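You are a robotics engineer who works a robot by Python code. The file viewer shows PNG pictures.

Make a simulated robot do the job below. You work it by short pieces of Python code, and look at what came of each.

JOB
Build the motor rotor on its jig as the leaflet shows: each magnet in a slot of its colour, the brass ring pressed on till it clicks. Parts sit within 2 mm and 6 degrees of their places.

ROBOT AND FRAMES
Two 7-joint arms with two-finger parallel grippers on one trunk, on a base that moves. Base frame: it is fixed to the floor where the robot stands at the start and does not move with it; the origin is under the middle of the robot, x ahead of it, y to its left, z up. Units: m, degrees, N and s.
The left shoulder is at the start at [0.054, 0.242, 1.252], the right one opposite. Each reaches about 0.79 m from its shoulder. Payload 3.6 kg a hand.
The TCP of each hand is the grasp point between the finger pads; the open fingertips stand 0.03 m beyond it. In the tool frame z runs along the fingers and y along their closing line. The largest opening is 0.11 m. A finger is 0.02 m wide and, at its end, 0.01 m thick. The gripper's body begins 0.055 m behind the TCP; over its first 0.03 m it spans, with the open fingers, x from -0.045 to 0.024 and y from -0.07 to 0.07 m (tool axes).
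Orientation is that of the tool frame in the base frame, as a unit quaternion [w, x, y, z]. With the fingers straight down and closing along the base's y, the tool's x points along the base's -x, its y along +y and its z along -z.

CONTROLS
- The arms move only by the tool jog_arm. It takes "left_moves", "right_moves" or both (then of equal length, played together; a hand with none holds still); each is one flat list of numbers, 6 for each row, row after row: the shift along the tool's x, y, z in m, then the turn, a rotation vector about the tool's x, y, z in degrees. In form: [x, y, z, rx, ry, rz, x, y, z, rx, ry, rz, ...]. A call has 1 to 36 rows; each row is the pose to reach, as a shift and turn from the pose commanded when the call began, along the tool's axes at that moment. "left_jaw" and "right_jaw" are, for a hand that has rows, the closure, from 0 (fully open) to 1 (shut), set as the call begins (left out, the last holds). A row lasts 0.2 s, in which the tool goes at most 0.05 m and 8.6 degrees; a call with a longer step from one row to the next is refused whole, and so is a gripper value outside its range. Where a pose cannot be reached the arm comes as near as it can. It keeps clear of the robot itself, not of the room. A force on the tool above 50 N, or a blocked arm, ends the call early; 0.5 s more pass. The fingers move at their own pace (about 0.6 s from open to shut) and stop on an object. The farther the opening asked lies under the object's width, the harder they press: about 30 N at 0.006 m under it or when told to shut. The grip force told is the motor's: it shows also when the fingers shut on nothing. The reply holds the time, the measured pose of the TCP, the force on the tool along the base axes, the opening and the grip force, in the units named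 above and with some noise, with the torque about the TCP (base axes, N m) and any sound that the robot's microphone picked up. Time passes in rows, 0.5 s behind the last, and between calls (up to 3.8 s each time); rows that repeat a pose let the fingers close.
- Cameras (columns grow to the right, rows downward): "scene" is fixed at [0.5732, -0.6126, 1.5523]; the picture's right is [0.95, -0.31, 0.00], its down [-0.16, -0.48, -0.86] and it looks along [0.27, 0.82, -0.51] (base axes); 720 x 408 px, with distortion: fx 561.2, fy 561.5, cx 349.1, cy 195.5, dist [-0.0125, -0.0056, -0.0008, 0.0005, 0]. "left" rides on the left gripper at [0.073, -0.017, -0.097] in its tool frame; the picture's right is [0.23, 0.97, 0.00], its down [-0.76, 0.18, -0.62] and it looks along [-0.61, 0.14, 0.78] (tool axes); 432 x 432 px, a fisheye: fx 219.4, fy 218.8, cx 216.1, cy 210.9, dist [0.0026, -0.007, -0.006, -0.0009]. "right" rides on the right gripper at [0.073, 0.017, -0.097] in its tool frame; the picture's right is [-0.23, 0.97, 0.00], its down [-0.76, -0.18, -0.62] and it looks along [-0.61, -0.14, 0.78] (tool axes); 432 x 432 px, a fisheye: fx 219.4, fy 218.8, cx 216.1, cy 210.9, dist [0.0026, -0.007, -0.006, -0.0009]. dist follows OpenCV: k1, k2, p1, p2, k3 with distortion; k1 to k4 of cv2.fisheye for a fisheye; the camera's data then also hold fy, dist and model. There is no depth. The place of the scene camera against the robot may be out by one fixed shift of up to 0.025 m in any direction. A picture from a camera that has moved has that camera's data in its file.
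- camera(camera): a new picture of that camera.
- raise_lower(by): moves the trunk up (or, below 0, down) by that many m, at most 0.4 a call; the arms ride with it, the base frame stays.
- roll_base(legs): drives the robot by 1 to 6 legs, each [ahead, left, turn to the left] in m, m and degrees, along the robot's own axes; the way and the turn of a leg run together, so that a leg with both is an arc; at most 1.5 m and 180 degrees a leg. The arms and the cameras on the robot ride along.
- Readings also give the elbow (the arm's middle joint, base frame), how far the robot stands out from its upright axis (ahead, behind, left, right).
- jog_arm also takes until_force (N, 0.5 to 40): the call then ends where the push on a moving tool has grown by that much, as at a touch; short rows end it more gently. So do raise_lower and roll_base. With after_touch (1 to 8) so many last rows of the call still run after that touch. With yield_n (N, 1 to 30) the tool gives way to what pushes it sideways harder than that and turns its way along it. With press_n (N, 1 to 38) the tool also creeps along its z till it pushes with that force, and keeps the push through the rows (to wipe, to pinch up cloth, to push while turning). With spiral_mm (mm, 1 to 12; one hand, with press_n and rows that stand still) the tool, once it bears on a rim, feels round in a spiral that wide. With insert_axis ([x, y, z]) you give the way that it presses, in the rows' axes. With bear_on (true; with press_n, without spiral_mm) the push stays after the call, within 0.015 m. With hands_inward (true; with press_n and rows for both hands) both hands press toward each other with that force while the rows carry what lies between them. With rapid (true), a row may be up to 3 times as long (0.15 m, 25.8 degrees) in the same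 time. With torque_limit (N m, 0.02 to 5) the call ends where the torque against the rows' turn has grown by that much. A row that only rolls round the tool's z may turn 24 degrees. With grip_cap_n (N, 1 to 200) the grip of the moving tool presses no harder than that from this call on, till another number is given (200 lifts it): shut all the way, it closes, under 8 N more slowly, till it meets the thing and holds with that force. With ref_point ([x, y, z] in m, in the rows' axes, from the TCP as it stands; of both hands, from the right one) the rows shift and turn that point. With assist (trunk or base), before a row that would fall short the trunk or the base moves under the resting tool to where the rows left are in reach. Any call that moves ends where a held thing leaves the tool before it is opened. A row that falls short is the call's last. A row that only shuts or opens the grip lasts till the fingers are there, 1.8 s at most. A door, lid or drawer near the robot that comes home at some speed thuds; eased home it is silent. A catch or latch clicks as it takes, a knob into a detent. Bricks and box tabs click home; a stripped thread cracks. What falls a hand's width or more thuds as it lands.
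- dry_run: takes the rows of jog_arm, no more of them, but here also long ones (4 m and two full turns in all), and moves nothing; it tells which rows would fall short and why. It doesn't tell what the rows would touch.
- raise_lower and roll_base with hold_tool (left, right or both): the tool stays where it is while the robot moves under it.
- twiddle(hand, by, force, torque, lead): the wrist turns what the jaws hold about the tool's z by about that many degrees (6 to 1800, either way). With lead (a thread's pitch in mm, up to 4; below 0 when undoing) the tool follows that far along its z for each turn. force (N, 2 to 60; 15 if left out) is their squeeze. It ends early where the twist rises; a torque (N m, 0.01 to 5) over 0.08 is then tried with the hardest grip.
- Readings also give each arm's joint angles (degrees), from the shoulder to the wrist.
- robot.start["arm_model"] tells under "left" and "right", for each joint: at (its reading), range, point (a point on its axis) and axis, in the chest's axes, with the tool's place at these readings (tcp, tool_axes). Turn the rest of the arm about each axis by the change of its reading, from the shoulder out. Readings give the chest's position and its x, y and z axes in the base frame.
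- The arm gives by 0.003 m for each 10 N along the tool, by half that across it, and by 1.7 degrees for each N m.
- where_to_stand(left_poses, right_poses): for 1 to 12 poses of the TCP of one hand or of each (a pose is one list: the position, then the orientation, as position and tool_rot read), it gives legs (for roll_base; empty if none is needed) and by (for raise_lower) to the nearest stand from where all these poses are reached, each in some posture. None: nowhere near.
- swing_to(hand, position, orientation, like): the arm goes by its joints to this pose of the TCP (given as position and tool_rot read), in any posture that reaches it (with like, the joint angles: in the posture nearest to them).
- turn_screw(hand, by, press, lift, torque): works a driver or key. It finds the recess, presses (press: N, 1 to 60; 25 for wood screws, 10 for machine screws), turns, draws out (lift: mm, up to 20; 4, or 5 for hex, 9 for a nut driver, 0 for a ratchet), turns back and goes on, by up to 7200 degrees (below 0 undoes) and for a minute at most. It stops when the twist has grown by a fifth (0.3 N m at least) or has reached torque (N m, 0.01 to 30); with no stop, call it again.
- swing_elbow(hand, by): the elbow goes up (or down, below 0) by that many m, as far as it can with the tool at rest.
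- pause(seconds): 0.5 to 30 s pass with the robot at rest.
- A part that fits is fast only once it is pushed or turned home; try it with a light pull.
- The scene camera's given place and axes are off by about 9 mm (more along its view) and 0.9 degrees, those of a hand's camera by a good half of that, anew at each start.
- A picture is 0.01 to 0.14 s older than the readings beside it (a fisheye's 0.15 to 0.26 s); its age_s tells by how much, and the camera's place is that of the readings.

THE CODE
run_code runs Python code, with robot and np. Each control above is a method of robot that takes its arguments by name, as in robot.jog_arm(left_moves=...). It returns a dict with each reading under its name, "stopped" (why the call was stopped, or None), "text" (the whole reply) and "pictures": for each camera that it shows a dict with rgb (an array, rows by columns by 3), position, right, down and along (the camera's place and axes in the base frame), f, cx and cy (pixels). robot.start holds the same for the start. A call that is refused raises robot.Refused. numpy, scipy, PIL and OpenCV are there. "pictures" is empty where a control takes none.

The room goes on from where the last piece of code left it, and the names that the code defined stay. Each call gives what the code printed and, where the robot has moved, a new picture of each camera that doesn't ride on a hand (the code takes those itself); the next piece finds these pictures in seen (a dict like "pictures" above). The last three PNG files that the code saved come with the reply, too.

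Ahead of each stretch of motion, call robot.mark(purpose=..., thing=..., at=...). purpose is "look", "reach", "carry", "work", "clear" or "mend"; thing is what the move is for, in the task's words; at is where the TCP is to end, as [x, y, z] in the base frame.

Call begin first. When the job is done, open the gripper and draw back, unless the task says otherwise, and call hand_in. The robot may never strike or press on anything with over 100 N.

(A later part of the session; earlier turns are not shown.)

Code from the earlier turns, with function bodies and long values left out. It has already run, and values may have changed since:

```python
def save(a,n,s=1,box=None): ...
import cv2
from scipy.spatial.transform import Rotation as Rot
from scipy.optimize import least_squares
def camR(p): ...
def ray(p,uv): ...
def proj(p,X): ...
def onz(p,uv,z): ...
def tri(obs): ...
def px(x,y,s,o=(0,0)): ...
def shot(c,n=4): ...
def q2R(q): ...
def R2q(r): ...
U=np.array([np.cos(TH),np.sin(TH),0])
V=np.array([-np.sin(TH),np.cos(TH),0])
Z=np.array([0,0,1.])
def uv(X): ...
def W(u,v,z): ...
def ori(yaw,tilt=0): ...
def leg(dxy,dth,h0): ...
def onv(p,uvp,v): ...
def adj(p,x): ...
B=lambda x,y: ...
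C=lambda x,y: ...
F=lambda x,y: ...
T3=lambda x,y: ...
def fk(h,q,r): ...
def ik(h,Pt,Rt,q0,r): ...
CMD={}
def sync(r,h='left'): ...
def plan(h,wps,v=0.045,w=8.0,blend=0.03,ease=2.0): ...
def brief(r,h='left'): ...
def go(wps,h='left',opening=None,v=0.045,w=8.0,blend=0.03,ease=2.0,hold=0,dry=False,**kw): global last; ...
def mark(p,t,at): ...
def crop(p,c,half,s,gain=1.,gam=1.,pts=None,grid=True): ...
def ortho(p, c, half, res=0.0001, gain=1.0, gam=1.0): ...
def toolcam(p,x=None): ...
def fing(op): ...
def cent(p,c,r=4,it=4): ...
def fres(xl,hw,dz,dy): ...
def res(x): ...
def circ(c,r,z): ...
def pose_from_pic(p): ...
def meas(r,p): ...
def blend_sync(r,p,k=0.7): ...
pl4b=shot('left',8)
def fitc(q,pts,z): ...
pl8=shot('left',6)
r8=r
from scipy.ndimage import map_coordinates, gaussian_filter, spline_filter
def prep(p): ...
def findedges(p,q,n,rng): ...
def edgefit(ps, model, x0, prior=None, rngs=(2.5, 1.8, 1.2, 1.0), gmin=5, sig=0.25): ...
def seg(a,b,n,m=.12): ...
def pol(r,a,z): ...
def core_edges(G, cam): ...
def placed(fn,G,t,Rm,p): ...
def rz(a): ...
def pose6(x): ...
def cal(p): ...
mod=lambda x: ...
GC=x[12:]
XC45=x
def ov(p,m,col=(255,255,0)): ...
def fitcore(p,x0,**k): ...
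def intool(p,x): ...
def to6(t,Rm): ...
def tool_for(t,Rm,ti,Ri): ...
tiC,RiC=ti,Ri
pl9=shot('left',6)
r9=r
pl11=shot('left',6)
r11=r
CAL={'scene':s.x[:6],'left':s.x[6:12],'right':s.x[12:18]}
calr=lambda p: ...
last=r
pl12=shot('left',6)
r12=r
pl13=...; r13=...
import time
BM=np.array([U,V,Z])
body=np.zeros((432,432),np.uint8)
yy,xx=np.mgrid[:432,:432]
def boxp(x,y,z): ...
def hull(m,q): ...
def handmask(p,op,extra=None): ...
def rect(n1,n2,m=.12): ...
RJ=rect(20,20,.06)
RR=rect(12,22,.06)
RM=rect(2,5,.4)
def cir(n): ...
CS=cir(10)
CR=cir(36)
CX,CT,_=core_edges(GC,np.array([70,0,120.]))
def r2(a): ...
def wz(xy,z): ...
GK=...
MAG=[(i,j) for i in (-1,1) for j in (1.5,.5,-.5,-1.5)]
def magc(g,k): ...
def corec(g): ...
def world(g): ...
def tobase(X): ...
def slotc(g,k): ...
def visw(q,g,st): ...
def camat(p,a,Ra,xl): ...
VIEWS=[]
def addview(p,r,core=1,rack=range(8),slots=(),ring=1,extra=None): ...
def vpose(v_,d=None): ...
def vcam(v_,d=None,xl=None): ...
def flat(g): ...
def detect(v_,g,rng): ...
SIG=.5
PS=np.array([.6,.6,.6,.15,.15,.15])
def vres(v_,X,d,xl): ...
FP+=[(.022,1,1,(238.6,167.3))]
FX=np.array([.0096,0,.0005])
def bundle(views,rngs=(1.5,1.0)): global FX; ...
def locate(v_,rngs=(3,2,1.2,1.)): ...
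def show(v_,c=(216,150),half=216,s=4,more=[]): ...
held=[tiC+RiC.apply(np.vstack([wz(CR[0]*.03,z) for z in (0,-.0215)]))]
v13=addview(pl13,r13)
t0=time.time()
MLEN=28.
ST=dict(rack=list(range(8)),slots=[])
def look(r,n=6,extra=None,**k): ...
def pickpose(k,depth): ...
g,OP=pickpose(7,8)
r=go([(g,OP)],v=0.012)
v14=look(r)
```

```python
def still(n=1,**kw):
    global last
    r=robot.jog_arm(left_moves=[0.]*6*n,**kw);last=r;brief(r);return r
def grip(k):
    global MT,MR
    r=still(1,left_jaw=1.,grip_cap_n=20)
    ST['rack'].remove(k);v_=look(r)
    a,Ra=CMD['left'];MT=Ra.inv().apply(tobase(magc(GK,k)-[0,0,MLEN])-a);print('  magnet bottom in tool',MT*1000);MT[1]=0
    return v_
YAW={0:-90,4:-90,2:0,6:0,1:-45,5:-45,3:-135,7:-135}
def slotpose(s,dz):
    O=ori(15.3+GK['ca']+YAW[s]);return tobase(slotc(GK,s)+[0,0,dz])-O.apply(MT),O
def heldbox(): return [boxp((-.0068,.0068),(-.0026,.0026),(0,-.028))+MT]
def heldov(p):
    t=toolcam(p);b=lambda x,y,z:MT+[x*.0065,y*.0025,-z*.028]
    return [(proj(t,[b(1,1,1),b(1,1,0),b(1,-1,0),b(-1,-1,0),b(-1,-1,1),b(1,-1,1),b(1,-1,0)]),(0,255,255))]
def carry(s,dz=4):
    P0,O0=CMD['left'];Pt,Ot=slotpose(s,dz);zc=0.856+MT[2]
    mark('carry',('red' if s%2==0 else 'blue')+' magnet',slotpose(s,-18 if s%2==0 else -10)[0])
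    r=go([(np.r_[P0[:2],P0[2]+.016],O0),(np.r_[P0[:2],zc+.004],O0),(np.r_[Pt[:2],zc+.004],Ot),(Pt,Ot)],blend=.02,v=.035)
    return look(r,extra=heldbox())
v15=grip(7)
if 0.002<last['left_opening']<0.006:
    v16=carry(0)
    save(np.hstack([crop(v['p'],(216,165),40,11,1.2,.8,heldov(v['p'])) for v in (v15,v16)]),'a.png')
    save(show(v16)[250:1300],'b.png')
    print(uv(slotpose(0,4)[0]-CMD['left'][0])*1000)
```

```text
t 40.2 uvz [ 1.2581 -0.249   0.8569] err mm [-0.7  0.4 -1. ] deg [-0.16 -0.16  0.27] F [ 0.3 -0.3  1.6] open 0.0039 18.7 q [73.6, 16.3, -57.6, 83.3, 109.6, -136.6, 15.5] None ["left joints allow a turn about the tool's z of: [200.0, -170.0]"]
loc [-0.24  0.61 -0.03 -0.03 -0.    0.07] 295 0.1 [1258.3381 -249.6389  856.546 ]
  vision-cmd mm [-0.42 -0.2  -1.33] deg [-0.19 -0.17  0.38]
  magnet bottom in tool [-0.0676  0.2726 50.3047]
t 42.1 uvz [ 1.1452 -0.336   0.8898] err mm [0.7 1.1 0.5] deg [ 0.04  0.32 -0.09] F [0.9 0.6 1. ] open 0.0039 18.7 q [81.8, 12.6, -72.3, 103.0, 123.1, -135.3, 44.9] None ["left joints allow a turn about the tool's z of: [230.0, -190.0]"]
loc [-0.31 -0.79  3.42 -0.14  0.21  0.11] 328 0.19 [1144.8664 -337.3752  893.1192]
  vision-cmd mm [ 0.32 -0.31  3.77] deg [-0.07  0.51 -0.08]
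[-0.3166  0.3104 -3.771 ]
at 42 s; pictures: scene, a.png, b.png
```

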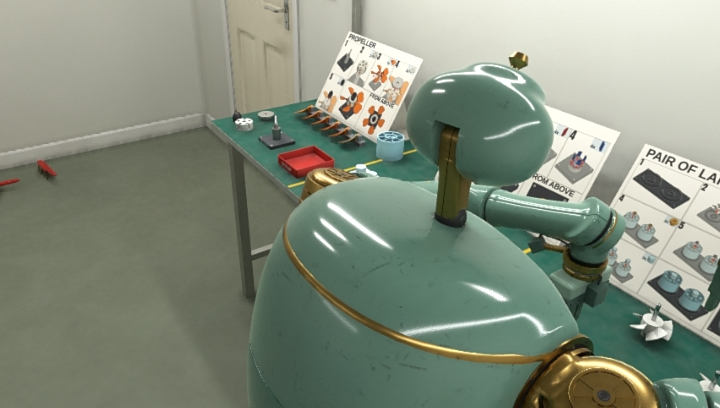

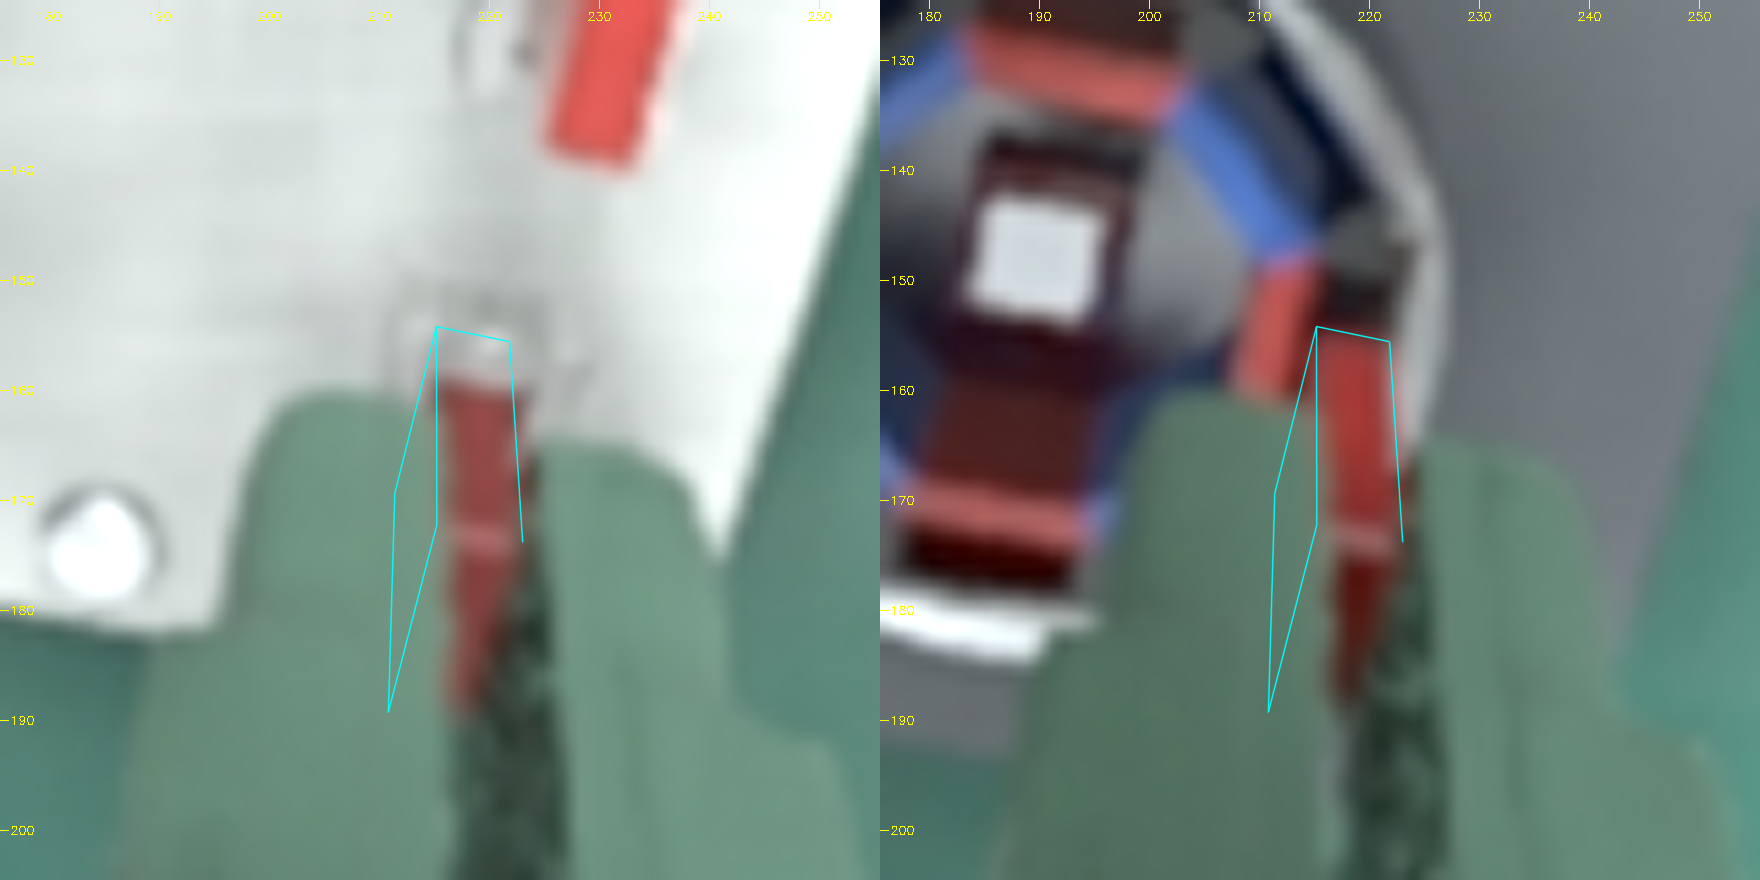

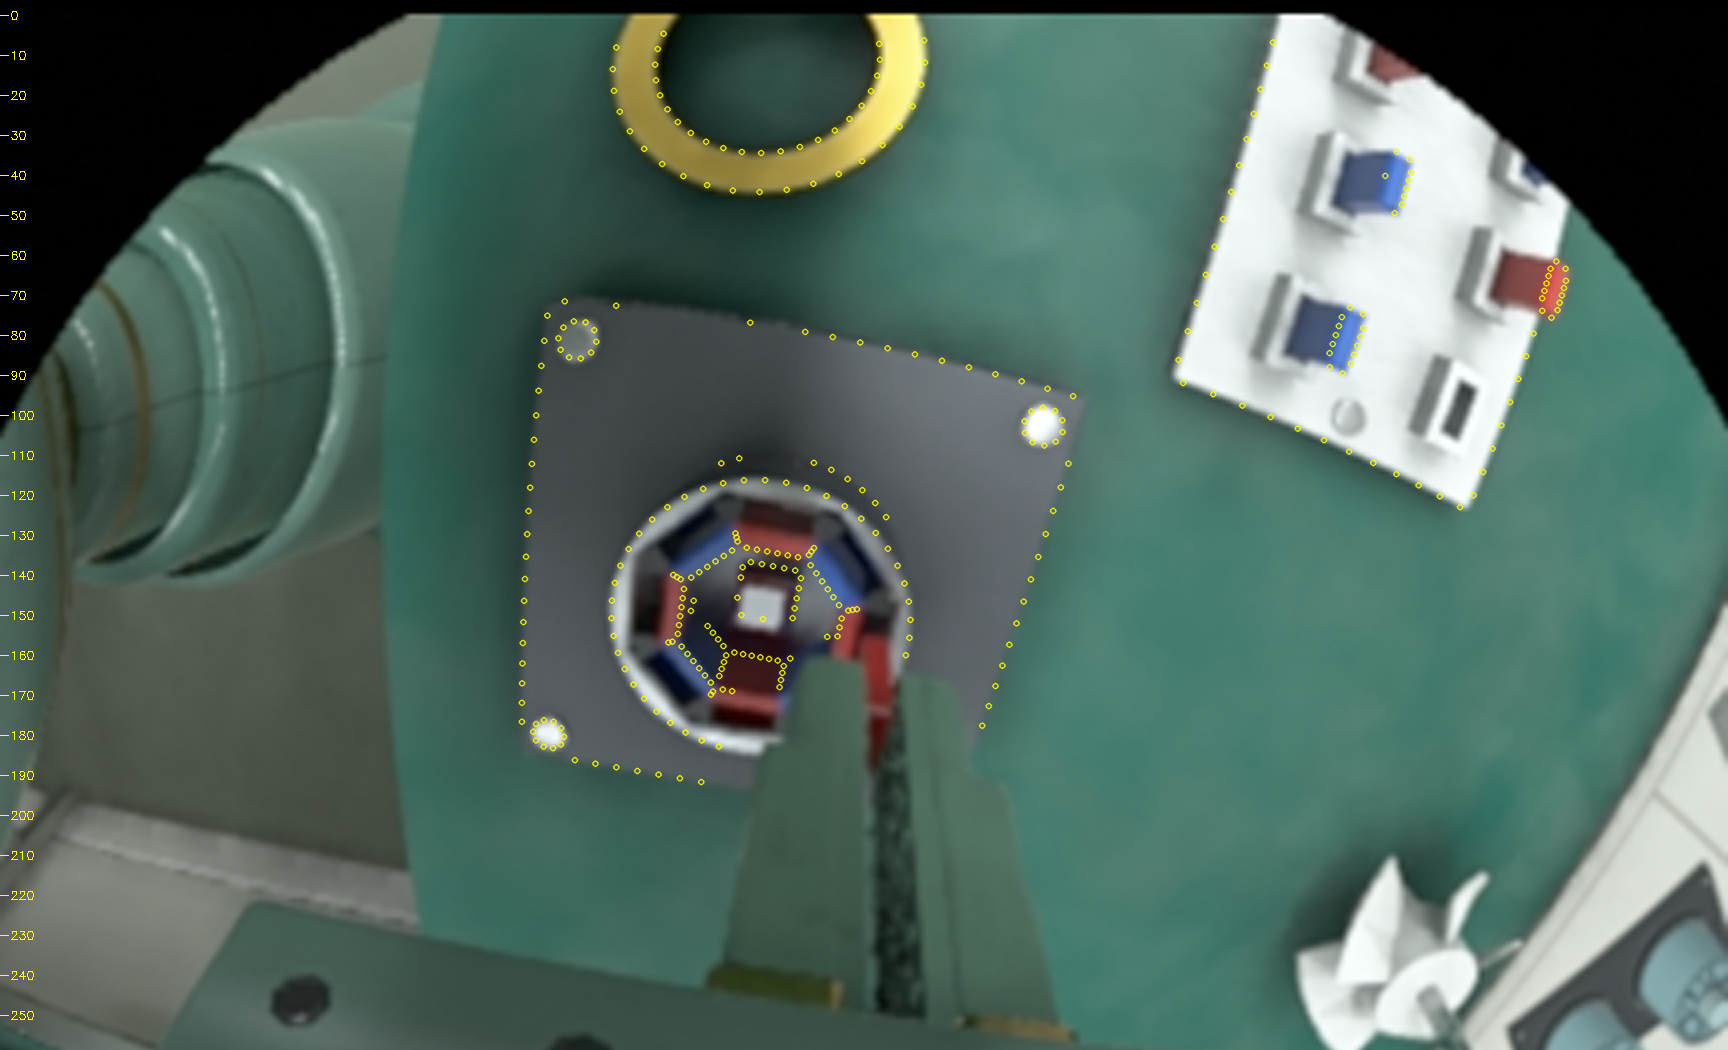

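```python
PS=np.array([.9,.9,1.2,.2,.2,.2])
bundle(VIEWS,(1.5,1,1))
def slot_edges(G,cam):
    ai,zi,ao,zo,hw,zw=G;S=[];w=[]
    for k in range(8):
        A=r2(45*k);n=A[0]
        S.append(seg(np.array([ai,-6,zi])@A,np.array([ai,6,zi])@A,8));w.append(np.ones(8))
        S.append(seg(np.array([ao,-6,zo])@A,np.array([ao,6,zo])@A,8));w.append(np.ones(8))
        for sg in(-1,1): S.append(seg(np.array([20,sg*hw,zw])@A,np.array([24.5,sg*hw,zw])@A,4));w.append(np.ones(4))
    return np.vstack([s[0] for s in S]),np.vstack([s[1] for s in S]),np.concatenate(w)
q=cal(pl4b);xc,e=fitcore(q,XC45[:6],rngs=(5,4,3,2,1,1));print(xc,e)
mod=lambda x:[placed(slot_edges,x,*pose6(xc),q)]
xs,e=edgefit([q],mod,[19.5,-1.3,25.2,-1.3,6.9,-1.3],rngs=(1.5,1,1));print(xs*GK['cs'],e)
save(crop(q,(253,87),80,8,1.2,.7,ov(q,mod(xs)[0])),'a.png')
```

```text
{'ju': (1122.36, 0.57), 'jv': (-336.526, 0.52), 'jz': (812.565, 1.15), 'ja': (0.341, 0.15), 'jh': (54.626, 0.24), 'sp': (46.939, 0.22), 'sr': (3.984, 0.06), 'sz': (1.951, 0.16), 'cu': (0.458, 0.07), 'cv': (-0.552, 0.07), 'cz': (22.224, 0.14), 'ca': (-0.012, 0.21), 'cs': (0.99, 0.0), 'gu': (1099.906, 0.67), 'gv': (-226.347, 0.65), 'gz': (811.961, 1.15), 'go': (29.21, 0.13), 'gi': (20.999, 0.1), 'ru': (1236.453, 0.56), 'rv': (-195.99, 0.71), 'rz': (806.469, 1.15), 'ra': (0.328, 0.15), 'rhu': (42.6, 0.2), 'rhv': (75.149, 0.35), 'pu': (43.892, 0.21), 'pv': (35.906, 0.17), 'mz': (834.512, 1.17), 'mt': (2.493, 0.03), 'mw': (6.463, 0.05)}
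cal [-0.4592  2.817   1.2216 -1.8166 -0.1287  6.1565  9.6683  0.0201  1.0931] [0.3401 0.5362 1.344  1.6278 2.0994 1.7648 0.1498 0.6893 0.4375]
[ 0.3  -1.68 -0.22  0.05 -0.12 -0.06] 216 0.1
[ 0.02  0.94  0.39 -0.06 -0.1  -0.01] 153 0.1
[ 0.38 -0.01 -0.36 -0.06  0.01 -0.17] 299 0.1
[-1.26  0.68 -2.08 -0.09  0.02 -0.16] 339 0.11
[ 0.25 -0.64 -0.5   0.17 -0.17  0.42] 350 0.1
[ 0.25  0.57  1.55  0.08 -0.09  0.1 ] 308 0.1
[-0.19  0.21 -0.39  0.05 -0.04  0.01] 296 0.1
[-0.23 -0.71  3.22 -0.12  0.16  0.07] 334 0.13
[1470.7677  453.3775  820.7688   -0.2612    0.0164  -25.5332] (0.1, 182, 276)
[19.3978 -1.0042 24.8924 -1.1239  6.7684 -0.9988] (0.1, 188, 192)
at 42 s; pictures: a.png
```

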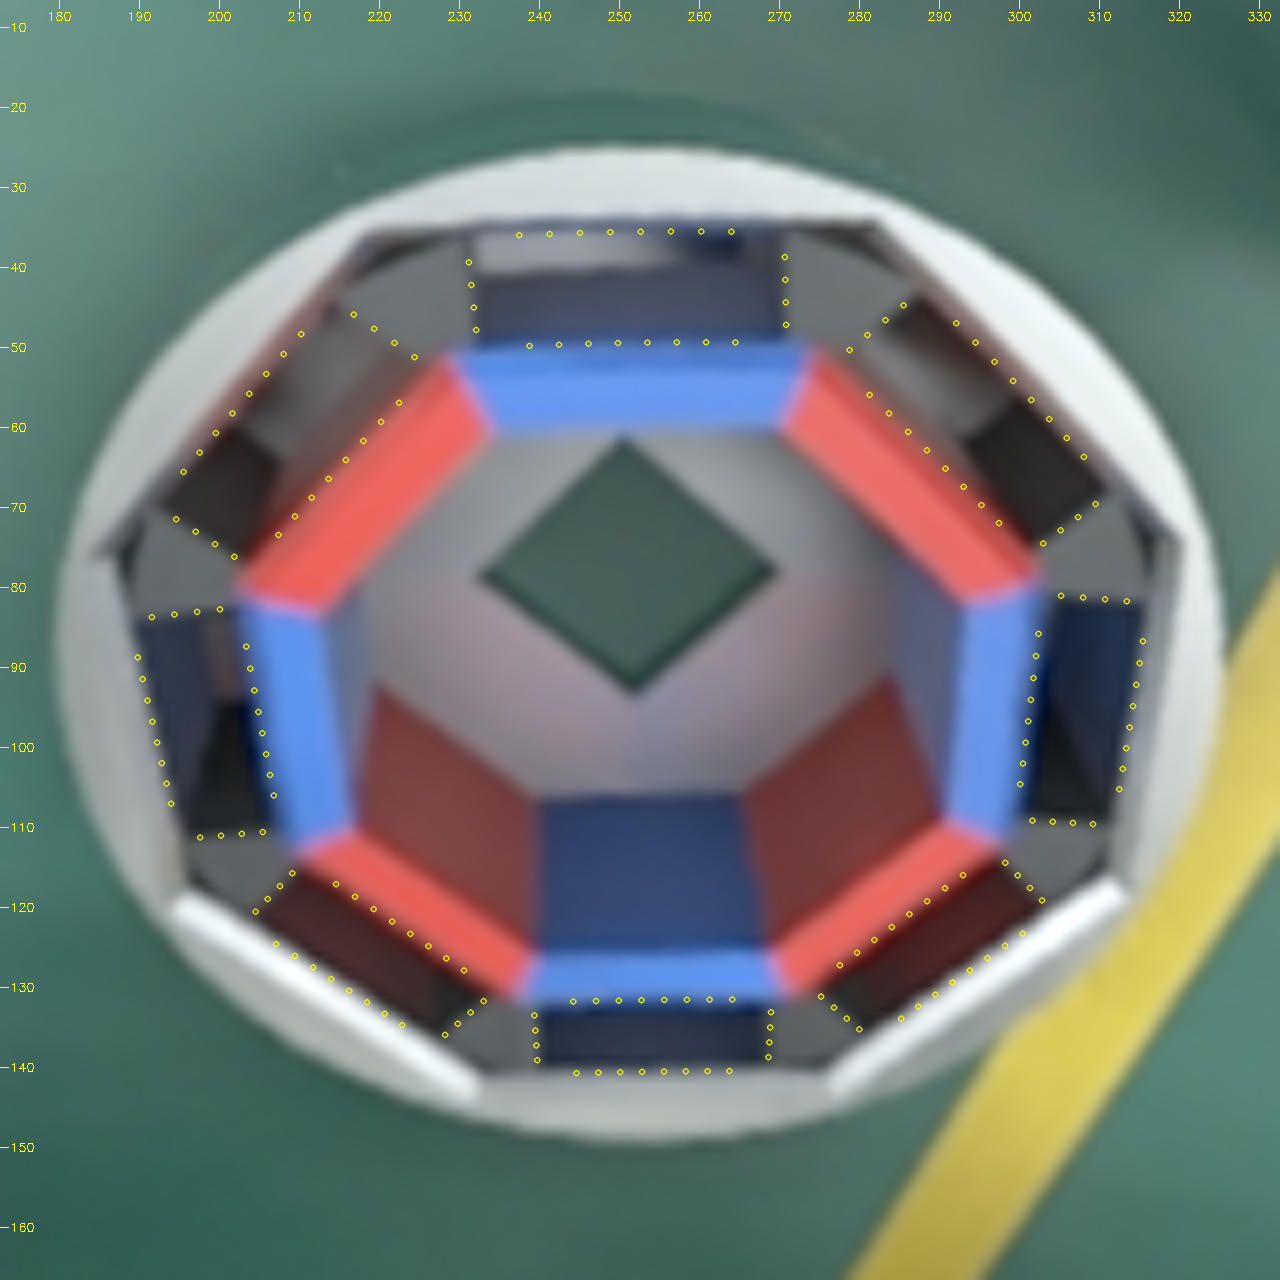

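```python
def slotc(g,k): return corec(g)+pol(22.37*g['cs'],45*k+g['ca'],0)
for i in range(5):
    p=shot('left',1);print(p['age_s'],end=' ');v_=addview(p,last,rack=ST['rack'],extra=heldbox());v_['d']=v16['d'].copy();locate(v_,(4,3,2,1,1));VIEWS.pop()
```

```text
0.168 loc [-0.27 -0.68  3.25 -0.15  0.12  0.07] 333 0.18 [1144.9104 -337.2597  892.9496]
0.168 loc [-0.26 -0.68  3.26 -0.13  0.12  0.08] 337 0.19 [1144.9193 -337.2636  892.9575]
0.168 loc [-0.25 -0.7   3.22 -0.13  0.14  0.07] 337 0.18 [1144.9303 -337.2852  892.9163]
0.168 loc [-0.28 -0.71  3.21 -0.13  0.1   0.08] 335 0.18 [1144.8944 -337.2914  892.9081]
0.168 loc [-0.25 -0.7   3.26 -0.12  0.14  0.07] 334 0.18 [1144.9327 -337.2831  892.9515]
at 42 s; pictures: none, as the robot has not moved
```

```python
r=robot.pause(seconds=0.5);last=r;brief(r)
CMD['left']=vpose(v16)
v17=look(r,extra=heldbox())
a,Ra=vpose(v15);MT=Ra.inv().apply(tobase(magc(GK,7)-[0,0,MLEN])-a);print(MT*1000)
Pt,Ot=slotpose(0,4);a,Ra=CMD['left']
print('magnet bottom - slot',uv(a+Ra.apply(MT))*1000-slotc(GK,0),'tilt',np.degrees(uv((Ra*Ot.inv()).as_rotvec())))
def slotov(v_,s): return [(proj(vcam(v_),tobase(np.array([[-2.75,-6.77,-1],[2.75,-6.77,-1],[2.75,6.77,-1],[-2.75,6.77,-1],[-2.75,-6.77,-1]])@r2(45*s+GK['ca'])+slotc(GK,s))),(255,255,0))]
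save(np.hstack([crop(v17['p'],(218,168),26,17,1.3,.8,o) for o in ([],heldov(v17['p'])+slotov(v17,0))]),'a.png')
```

```text
t 42.6 uvz [ 1.1453 -0.3366  0.8902] err mm [ 0.4  0.7 -2.9] deg [ 0.02 -0.26 -0.18] F [-0.6 -0.  -1.3] open 0.0039 18.9 q [81.7, 12.5, -72.3, 102.9, 122.9, -135.2, 44.8] None []
loc [ 0.56 -0.16 -1.23 -0.05  0.11  0.1 ] 336 0.16 [1145.2472 -337.2248  888.8423]
  vision-cmd mm [ 0.3   0.07 -4.08] deg [-0.04 -0.08 -0.04]
[ 0.2139  0.1943 49.6665]
magnet bottom - slot [ 0.1615 -0.0007  4.3859] tilt [-0.0837  0.3681 -0.0764]
at 43 s; pictures: scene, a.png
```

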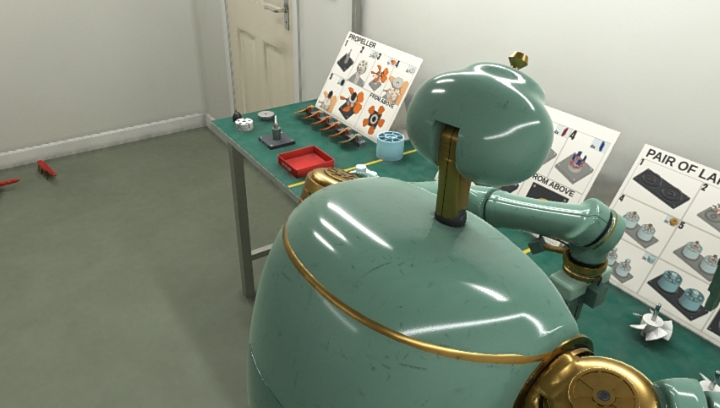

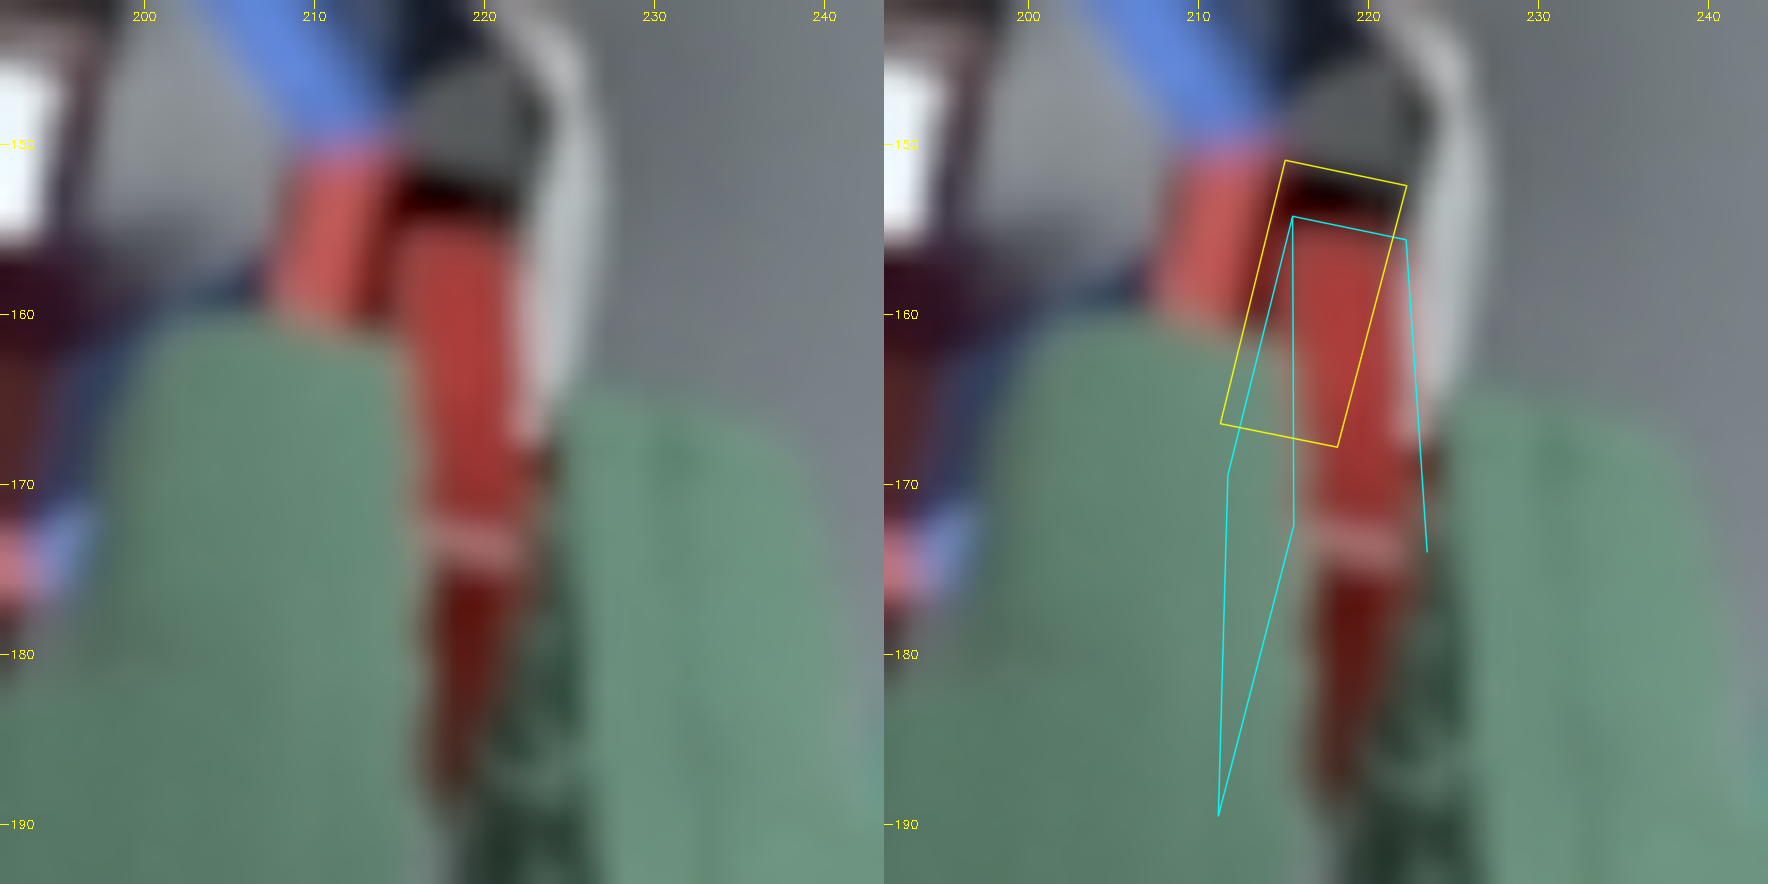

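```python
def vres(v_,X,d,xl): i,e,n,w=v_['E'];return np.r_[((proj(vcam(v_,d,xl),X[i])-e)*n).sum(1)*w/SIG,d/(PS*v_.get('loose',1))]
for i in (0,1,3,4,5,7): VIEWS[i]['loose']=3
PS=np.array([.5,.5,.5,.12,.12,.12])
def insert(s,dz=-19,f=4):
    Pt,Ot=slotpose(s,1.5);Pe,_=slotpose(s,dz)
    r=go([(Pt,Ot),(Pe,Ot)],v=.0045,blend=.001,until_force=f)
    v_=look(r,extra=heldbox());a,Ra=CMD['left']
    d=uv(a+Ra.apply(MT))*1000-slotc(GK,s);print('magnet bottom - slot',d,'by reading',(v_['a']+Ra.apply(MT))[2]*1000-slotc(GK,s)[2])
    return v_,d
v18,d=insert(0)
save(np.hstack([crop(v18['p'],(212,175),50,9,1.3,.8,o) for o in ([],heldov(v18['p'])+slotov(v18,0))]),'a.png')
```

```text
t 44.0 uvz [ 1.1451 -0.3372  0.8833] err mm [ 0.3  0.1 17.8] deg [-0.25 -0.05 -0.08] F [-0.2  0.6 -0.6] open 0.0039 18.7 q [80.5, 12.8, -72.3, 103.4, 121.0, -134.6, 44.1] stopped in row 4 (left hand): the force on the tool changed by as much as was asked; the commanded pose now lies on the row's line, as far along as the tool got ["left joints allow a turn about the tool's z of: [230.0, -190.0]", "stopped in row 4 (left hand): the force on the tool changed by as much as was asked; the commanded pose now lies on the row's line, as far along as the tool got"]
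loc [ 0.14  0.67 -0.22  0.    0.19  0.12] 319 0.19 [1144.796  -337.1277  882.4009]
  vision-cmd mm [ 0.03  0.17 16.95] deg [-0.25  0.15  0.01]
magnet bottom - slot [-0.0988 -0.0484 -2.0558] by reading -1.8353442126141317
at 44 s; pictures: scene, a.png
```

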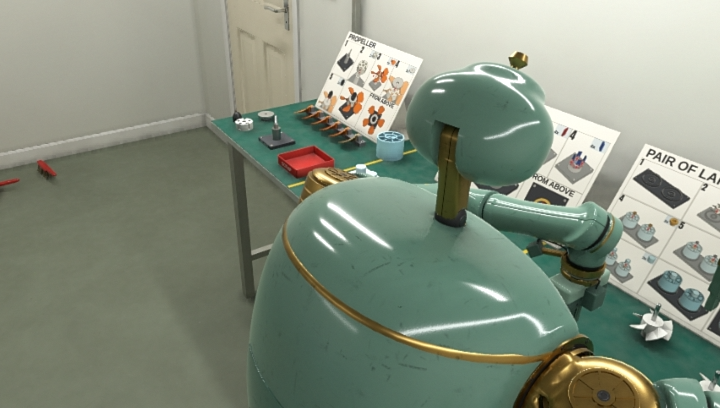

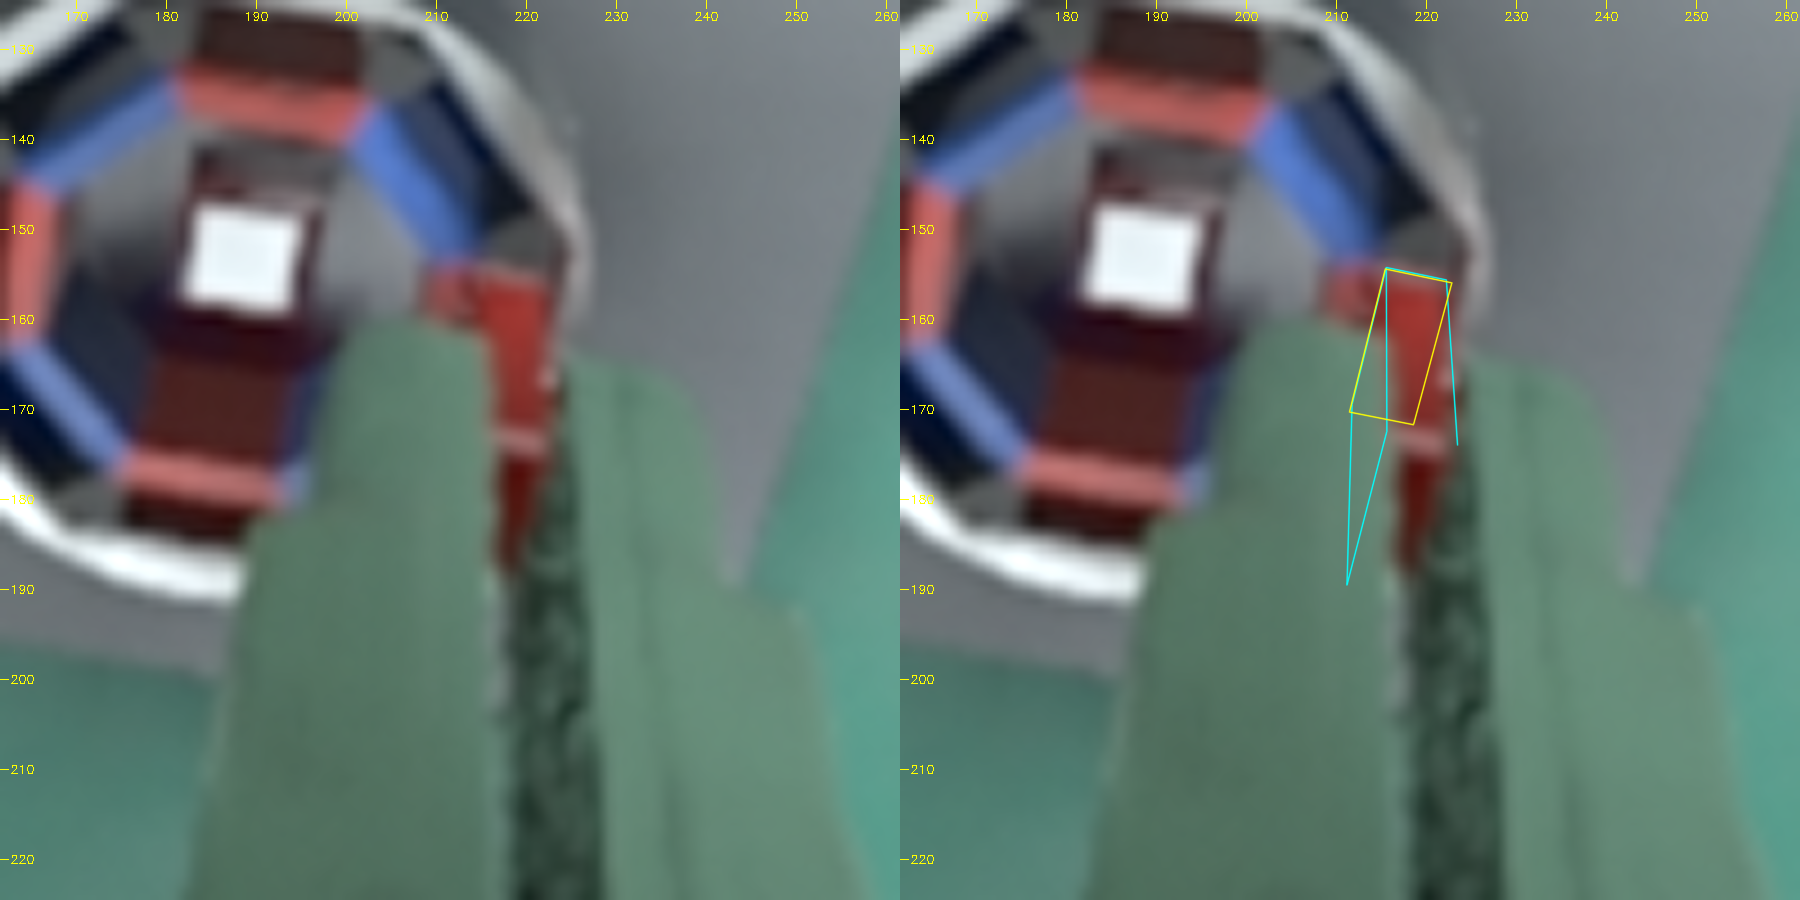

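```python
def prof(p,x0=218.6,x1=219.6,y0=150,y1=180):
    ys=np.arange(y0,y1,.5);xs=np.linspace(x0,x1,len(ys))
    return ys,np.stack([map_coordinates(c,[ys,xs],order=3,prefilter=False) for c in prep(p)],1)
for v_ in (v16,v17,v18):
    t=toolcam(v_['p']);out=[]
    for X,rg in ((MT+[.0065,0,0],2),(MT+[-.0065,.0012,-.028],3)):
        c=proj(t,X);e,g_=findedges(v_['p'],c,np.array([[-.2,.98]]),rg);out.append((c[0].round(2),(e-c)[0,1].round(2)))
    ys,pf=prof(v_['p']);k=(ys>171)&(ys<176);w=np.clip(pf[k,1]-pf[k,1].min(),0,None)**2;print(out,(w*ys[k]).sum()/w.sum(),proj(t,MT+[.0065,0,-.028]))
for v_ in (v17,v18):
    q=vcam(v_);m=v_['st']['mask']
    def mod(x):
        X,T,w=placed(core_edges,GC,*pose6(x),q);t,_=pose6(x);X=t+(X-t)*GK['cs'];c=np.clip(proj(q,X).round().astype(int),0,431);w=w*(m[c[:,1],c[:,0]]==0);w[48:96]=0;w[-20:]=0;return [(X,T,w)]
    x0=np.r_[corec(GK),0,0,GK['ca']];x,e=edgefit([q],mod,x0,lambda x:(x[2:5]-x0[2:5])/.02,rngs=(1.5,1));print(x-x0,e)
save(np.hstack([crop(v14['p'],(232,122),22,20,1,1),crop(v17['p'],(338,80),22,20,1.2,.9)]),'a.png')
```

```text
[(array([218.88, 154.91]), np.float64(-0.1)), (array([216.72, 190.54]), np.float64(-1.37))] 173.44904333599084 [[219.5388 173.1997]]
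[(array([218.88, 154.91]), np.float64(-0.1)), (array([216.72, 190.54]), np.float64(-1.08))] 173.438335711216 [[219.5388 173.1997]]
[(array([218.88, 154.91]), np.float64(-0.49)), (array([216.72, 190.54]), np.float64(-2.55))] 173.43215115161905 [[219.5388 173.1997]]
[-0.0442  0.048   0.0021 -0.0003  0.0018  0.1525] (0.11, 109, 276)
[-0.124   0.0036  0.0024 -0.0008  0.003  -0.1265] (0.12, 104, 276)
at 44 s; pictures: a.png
```

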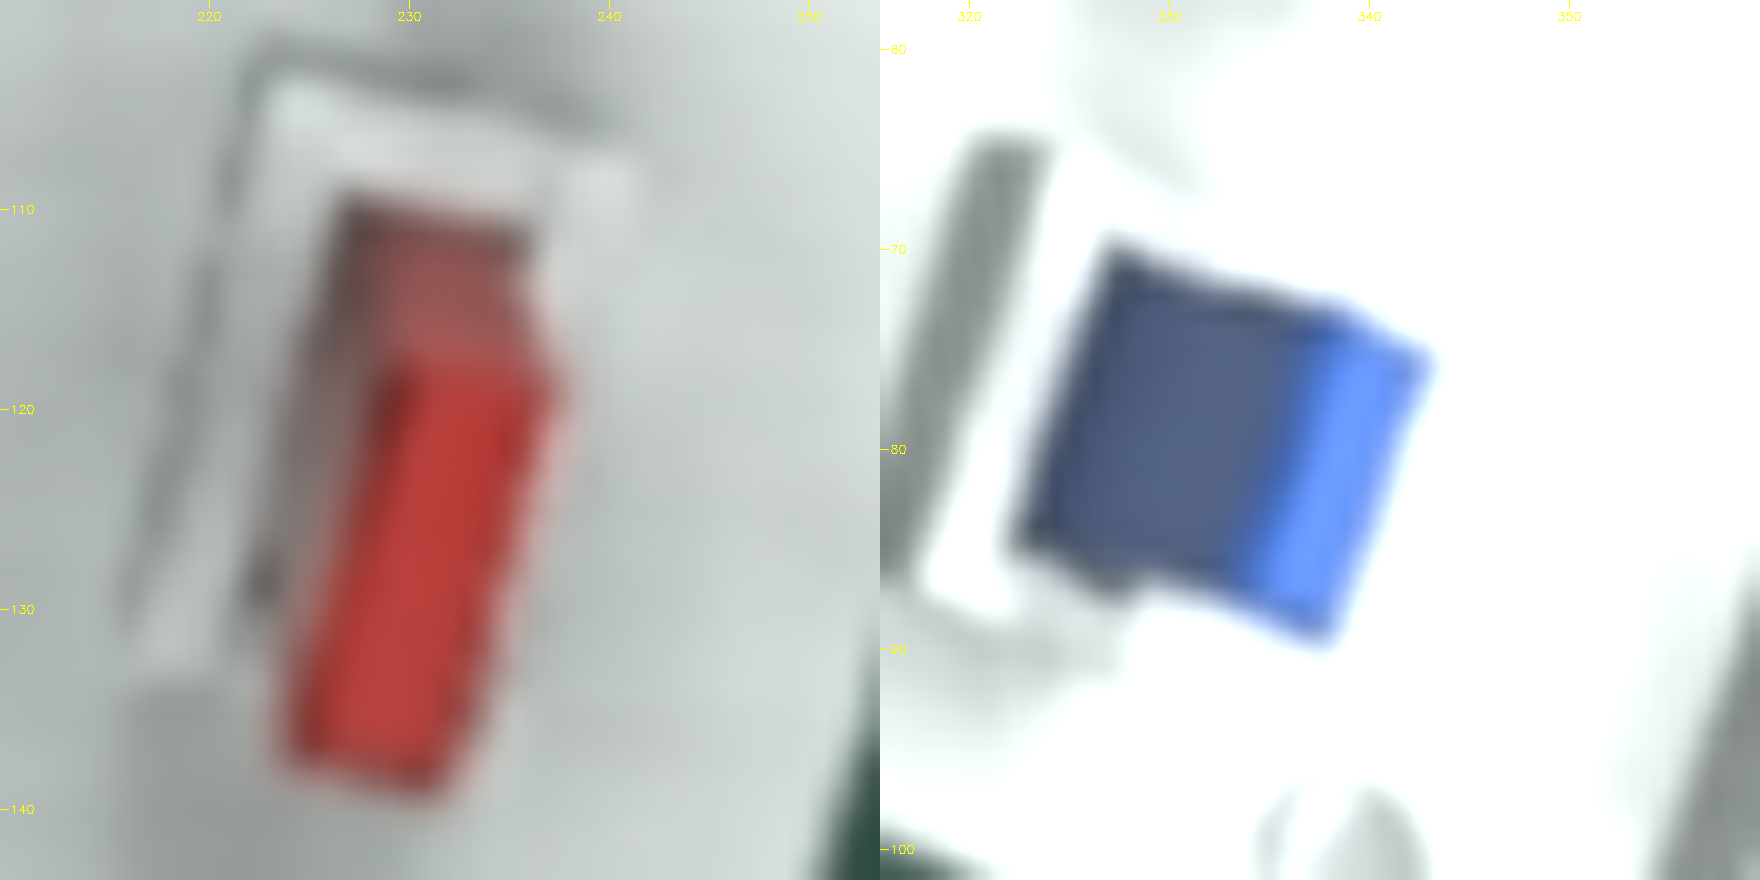

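```python
MT=MT+[.0003,0,0]
Pt,Ot=slotpose(0,-2.6);Pe,_=slotpose(0,-19.5)
r=go([(Pt,Ot),(Pe,Ot)],v=.004,blend=.0005,until_force=8)
v19=look(r,extra=heldbox());a,Ra=CMD['left'];print(uv(a+Ra.apply(MT))*1000-slotc(GK,0))
save(np.hstack([crop(v19['p'],(212,175),50,9,1.3,.8,o) for o in ([],heldov(v19['p'])+slotov(v19,0))]),'a.png')
```

```text
t 45.4 uvz [ 1.145  -0.3368  0.8668] err mm [0.2 0.8 1.8] deg [ 0.03 -0.41 -0.17] F [-0.3  0.3  2. ] open 0.0039 18.6 q [78.2, 12.5, -72.7, 102.7, 117.6, -133.9, 42.7] None ["left joints allow a turn about the tool's z of: [230.0, -140.0]"]
loc [ 0.79 -0.73 -0.42  0.07  0.22  0.04] 282 0.18 [1145.1505 -338.0008  866.3442]
  vision-cmd mm [ 0.38 -0.4   1.39] deg [ 0.16 -0.2  -0.12]
[  0.5625  -0.263  -18.109 ]
at 45 s; pictures: scene, a.png
```

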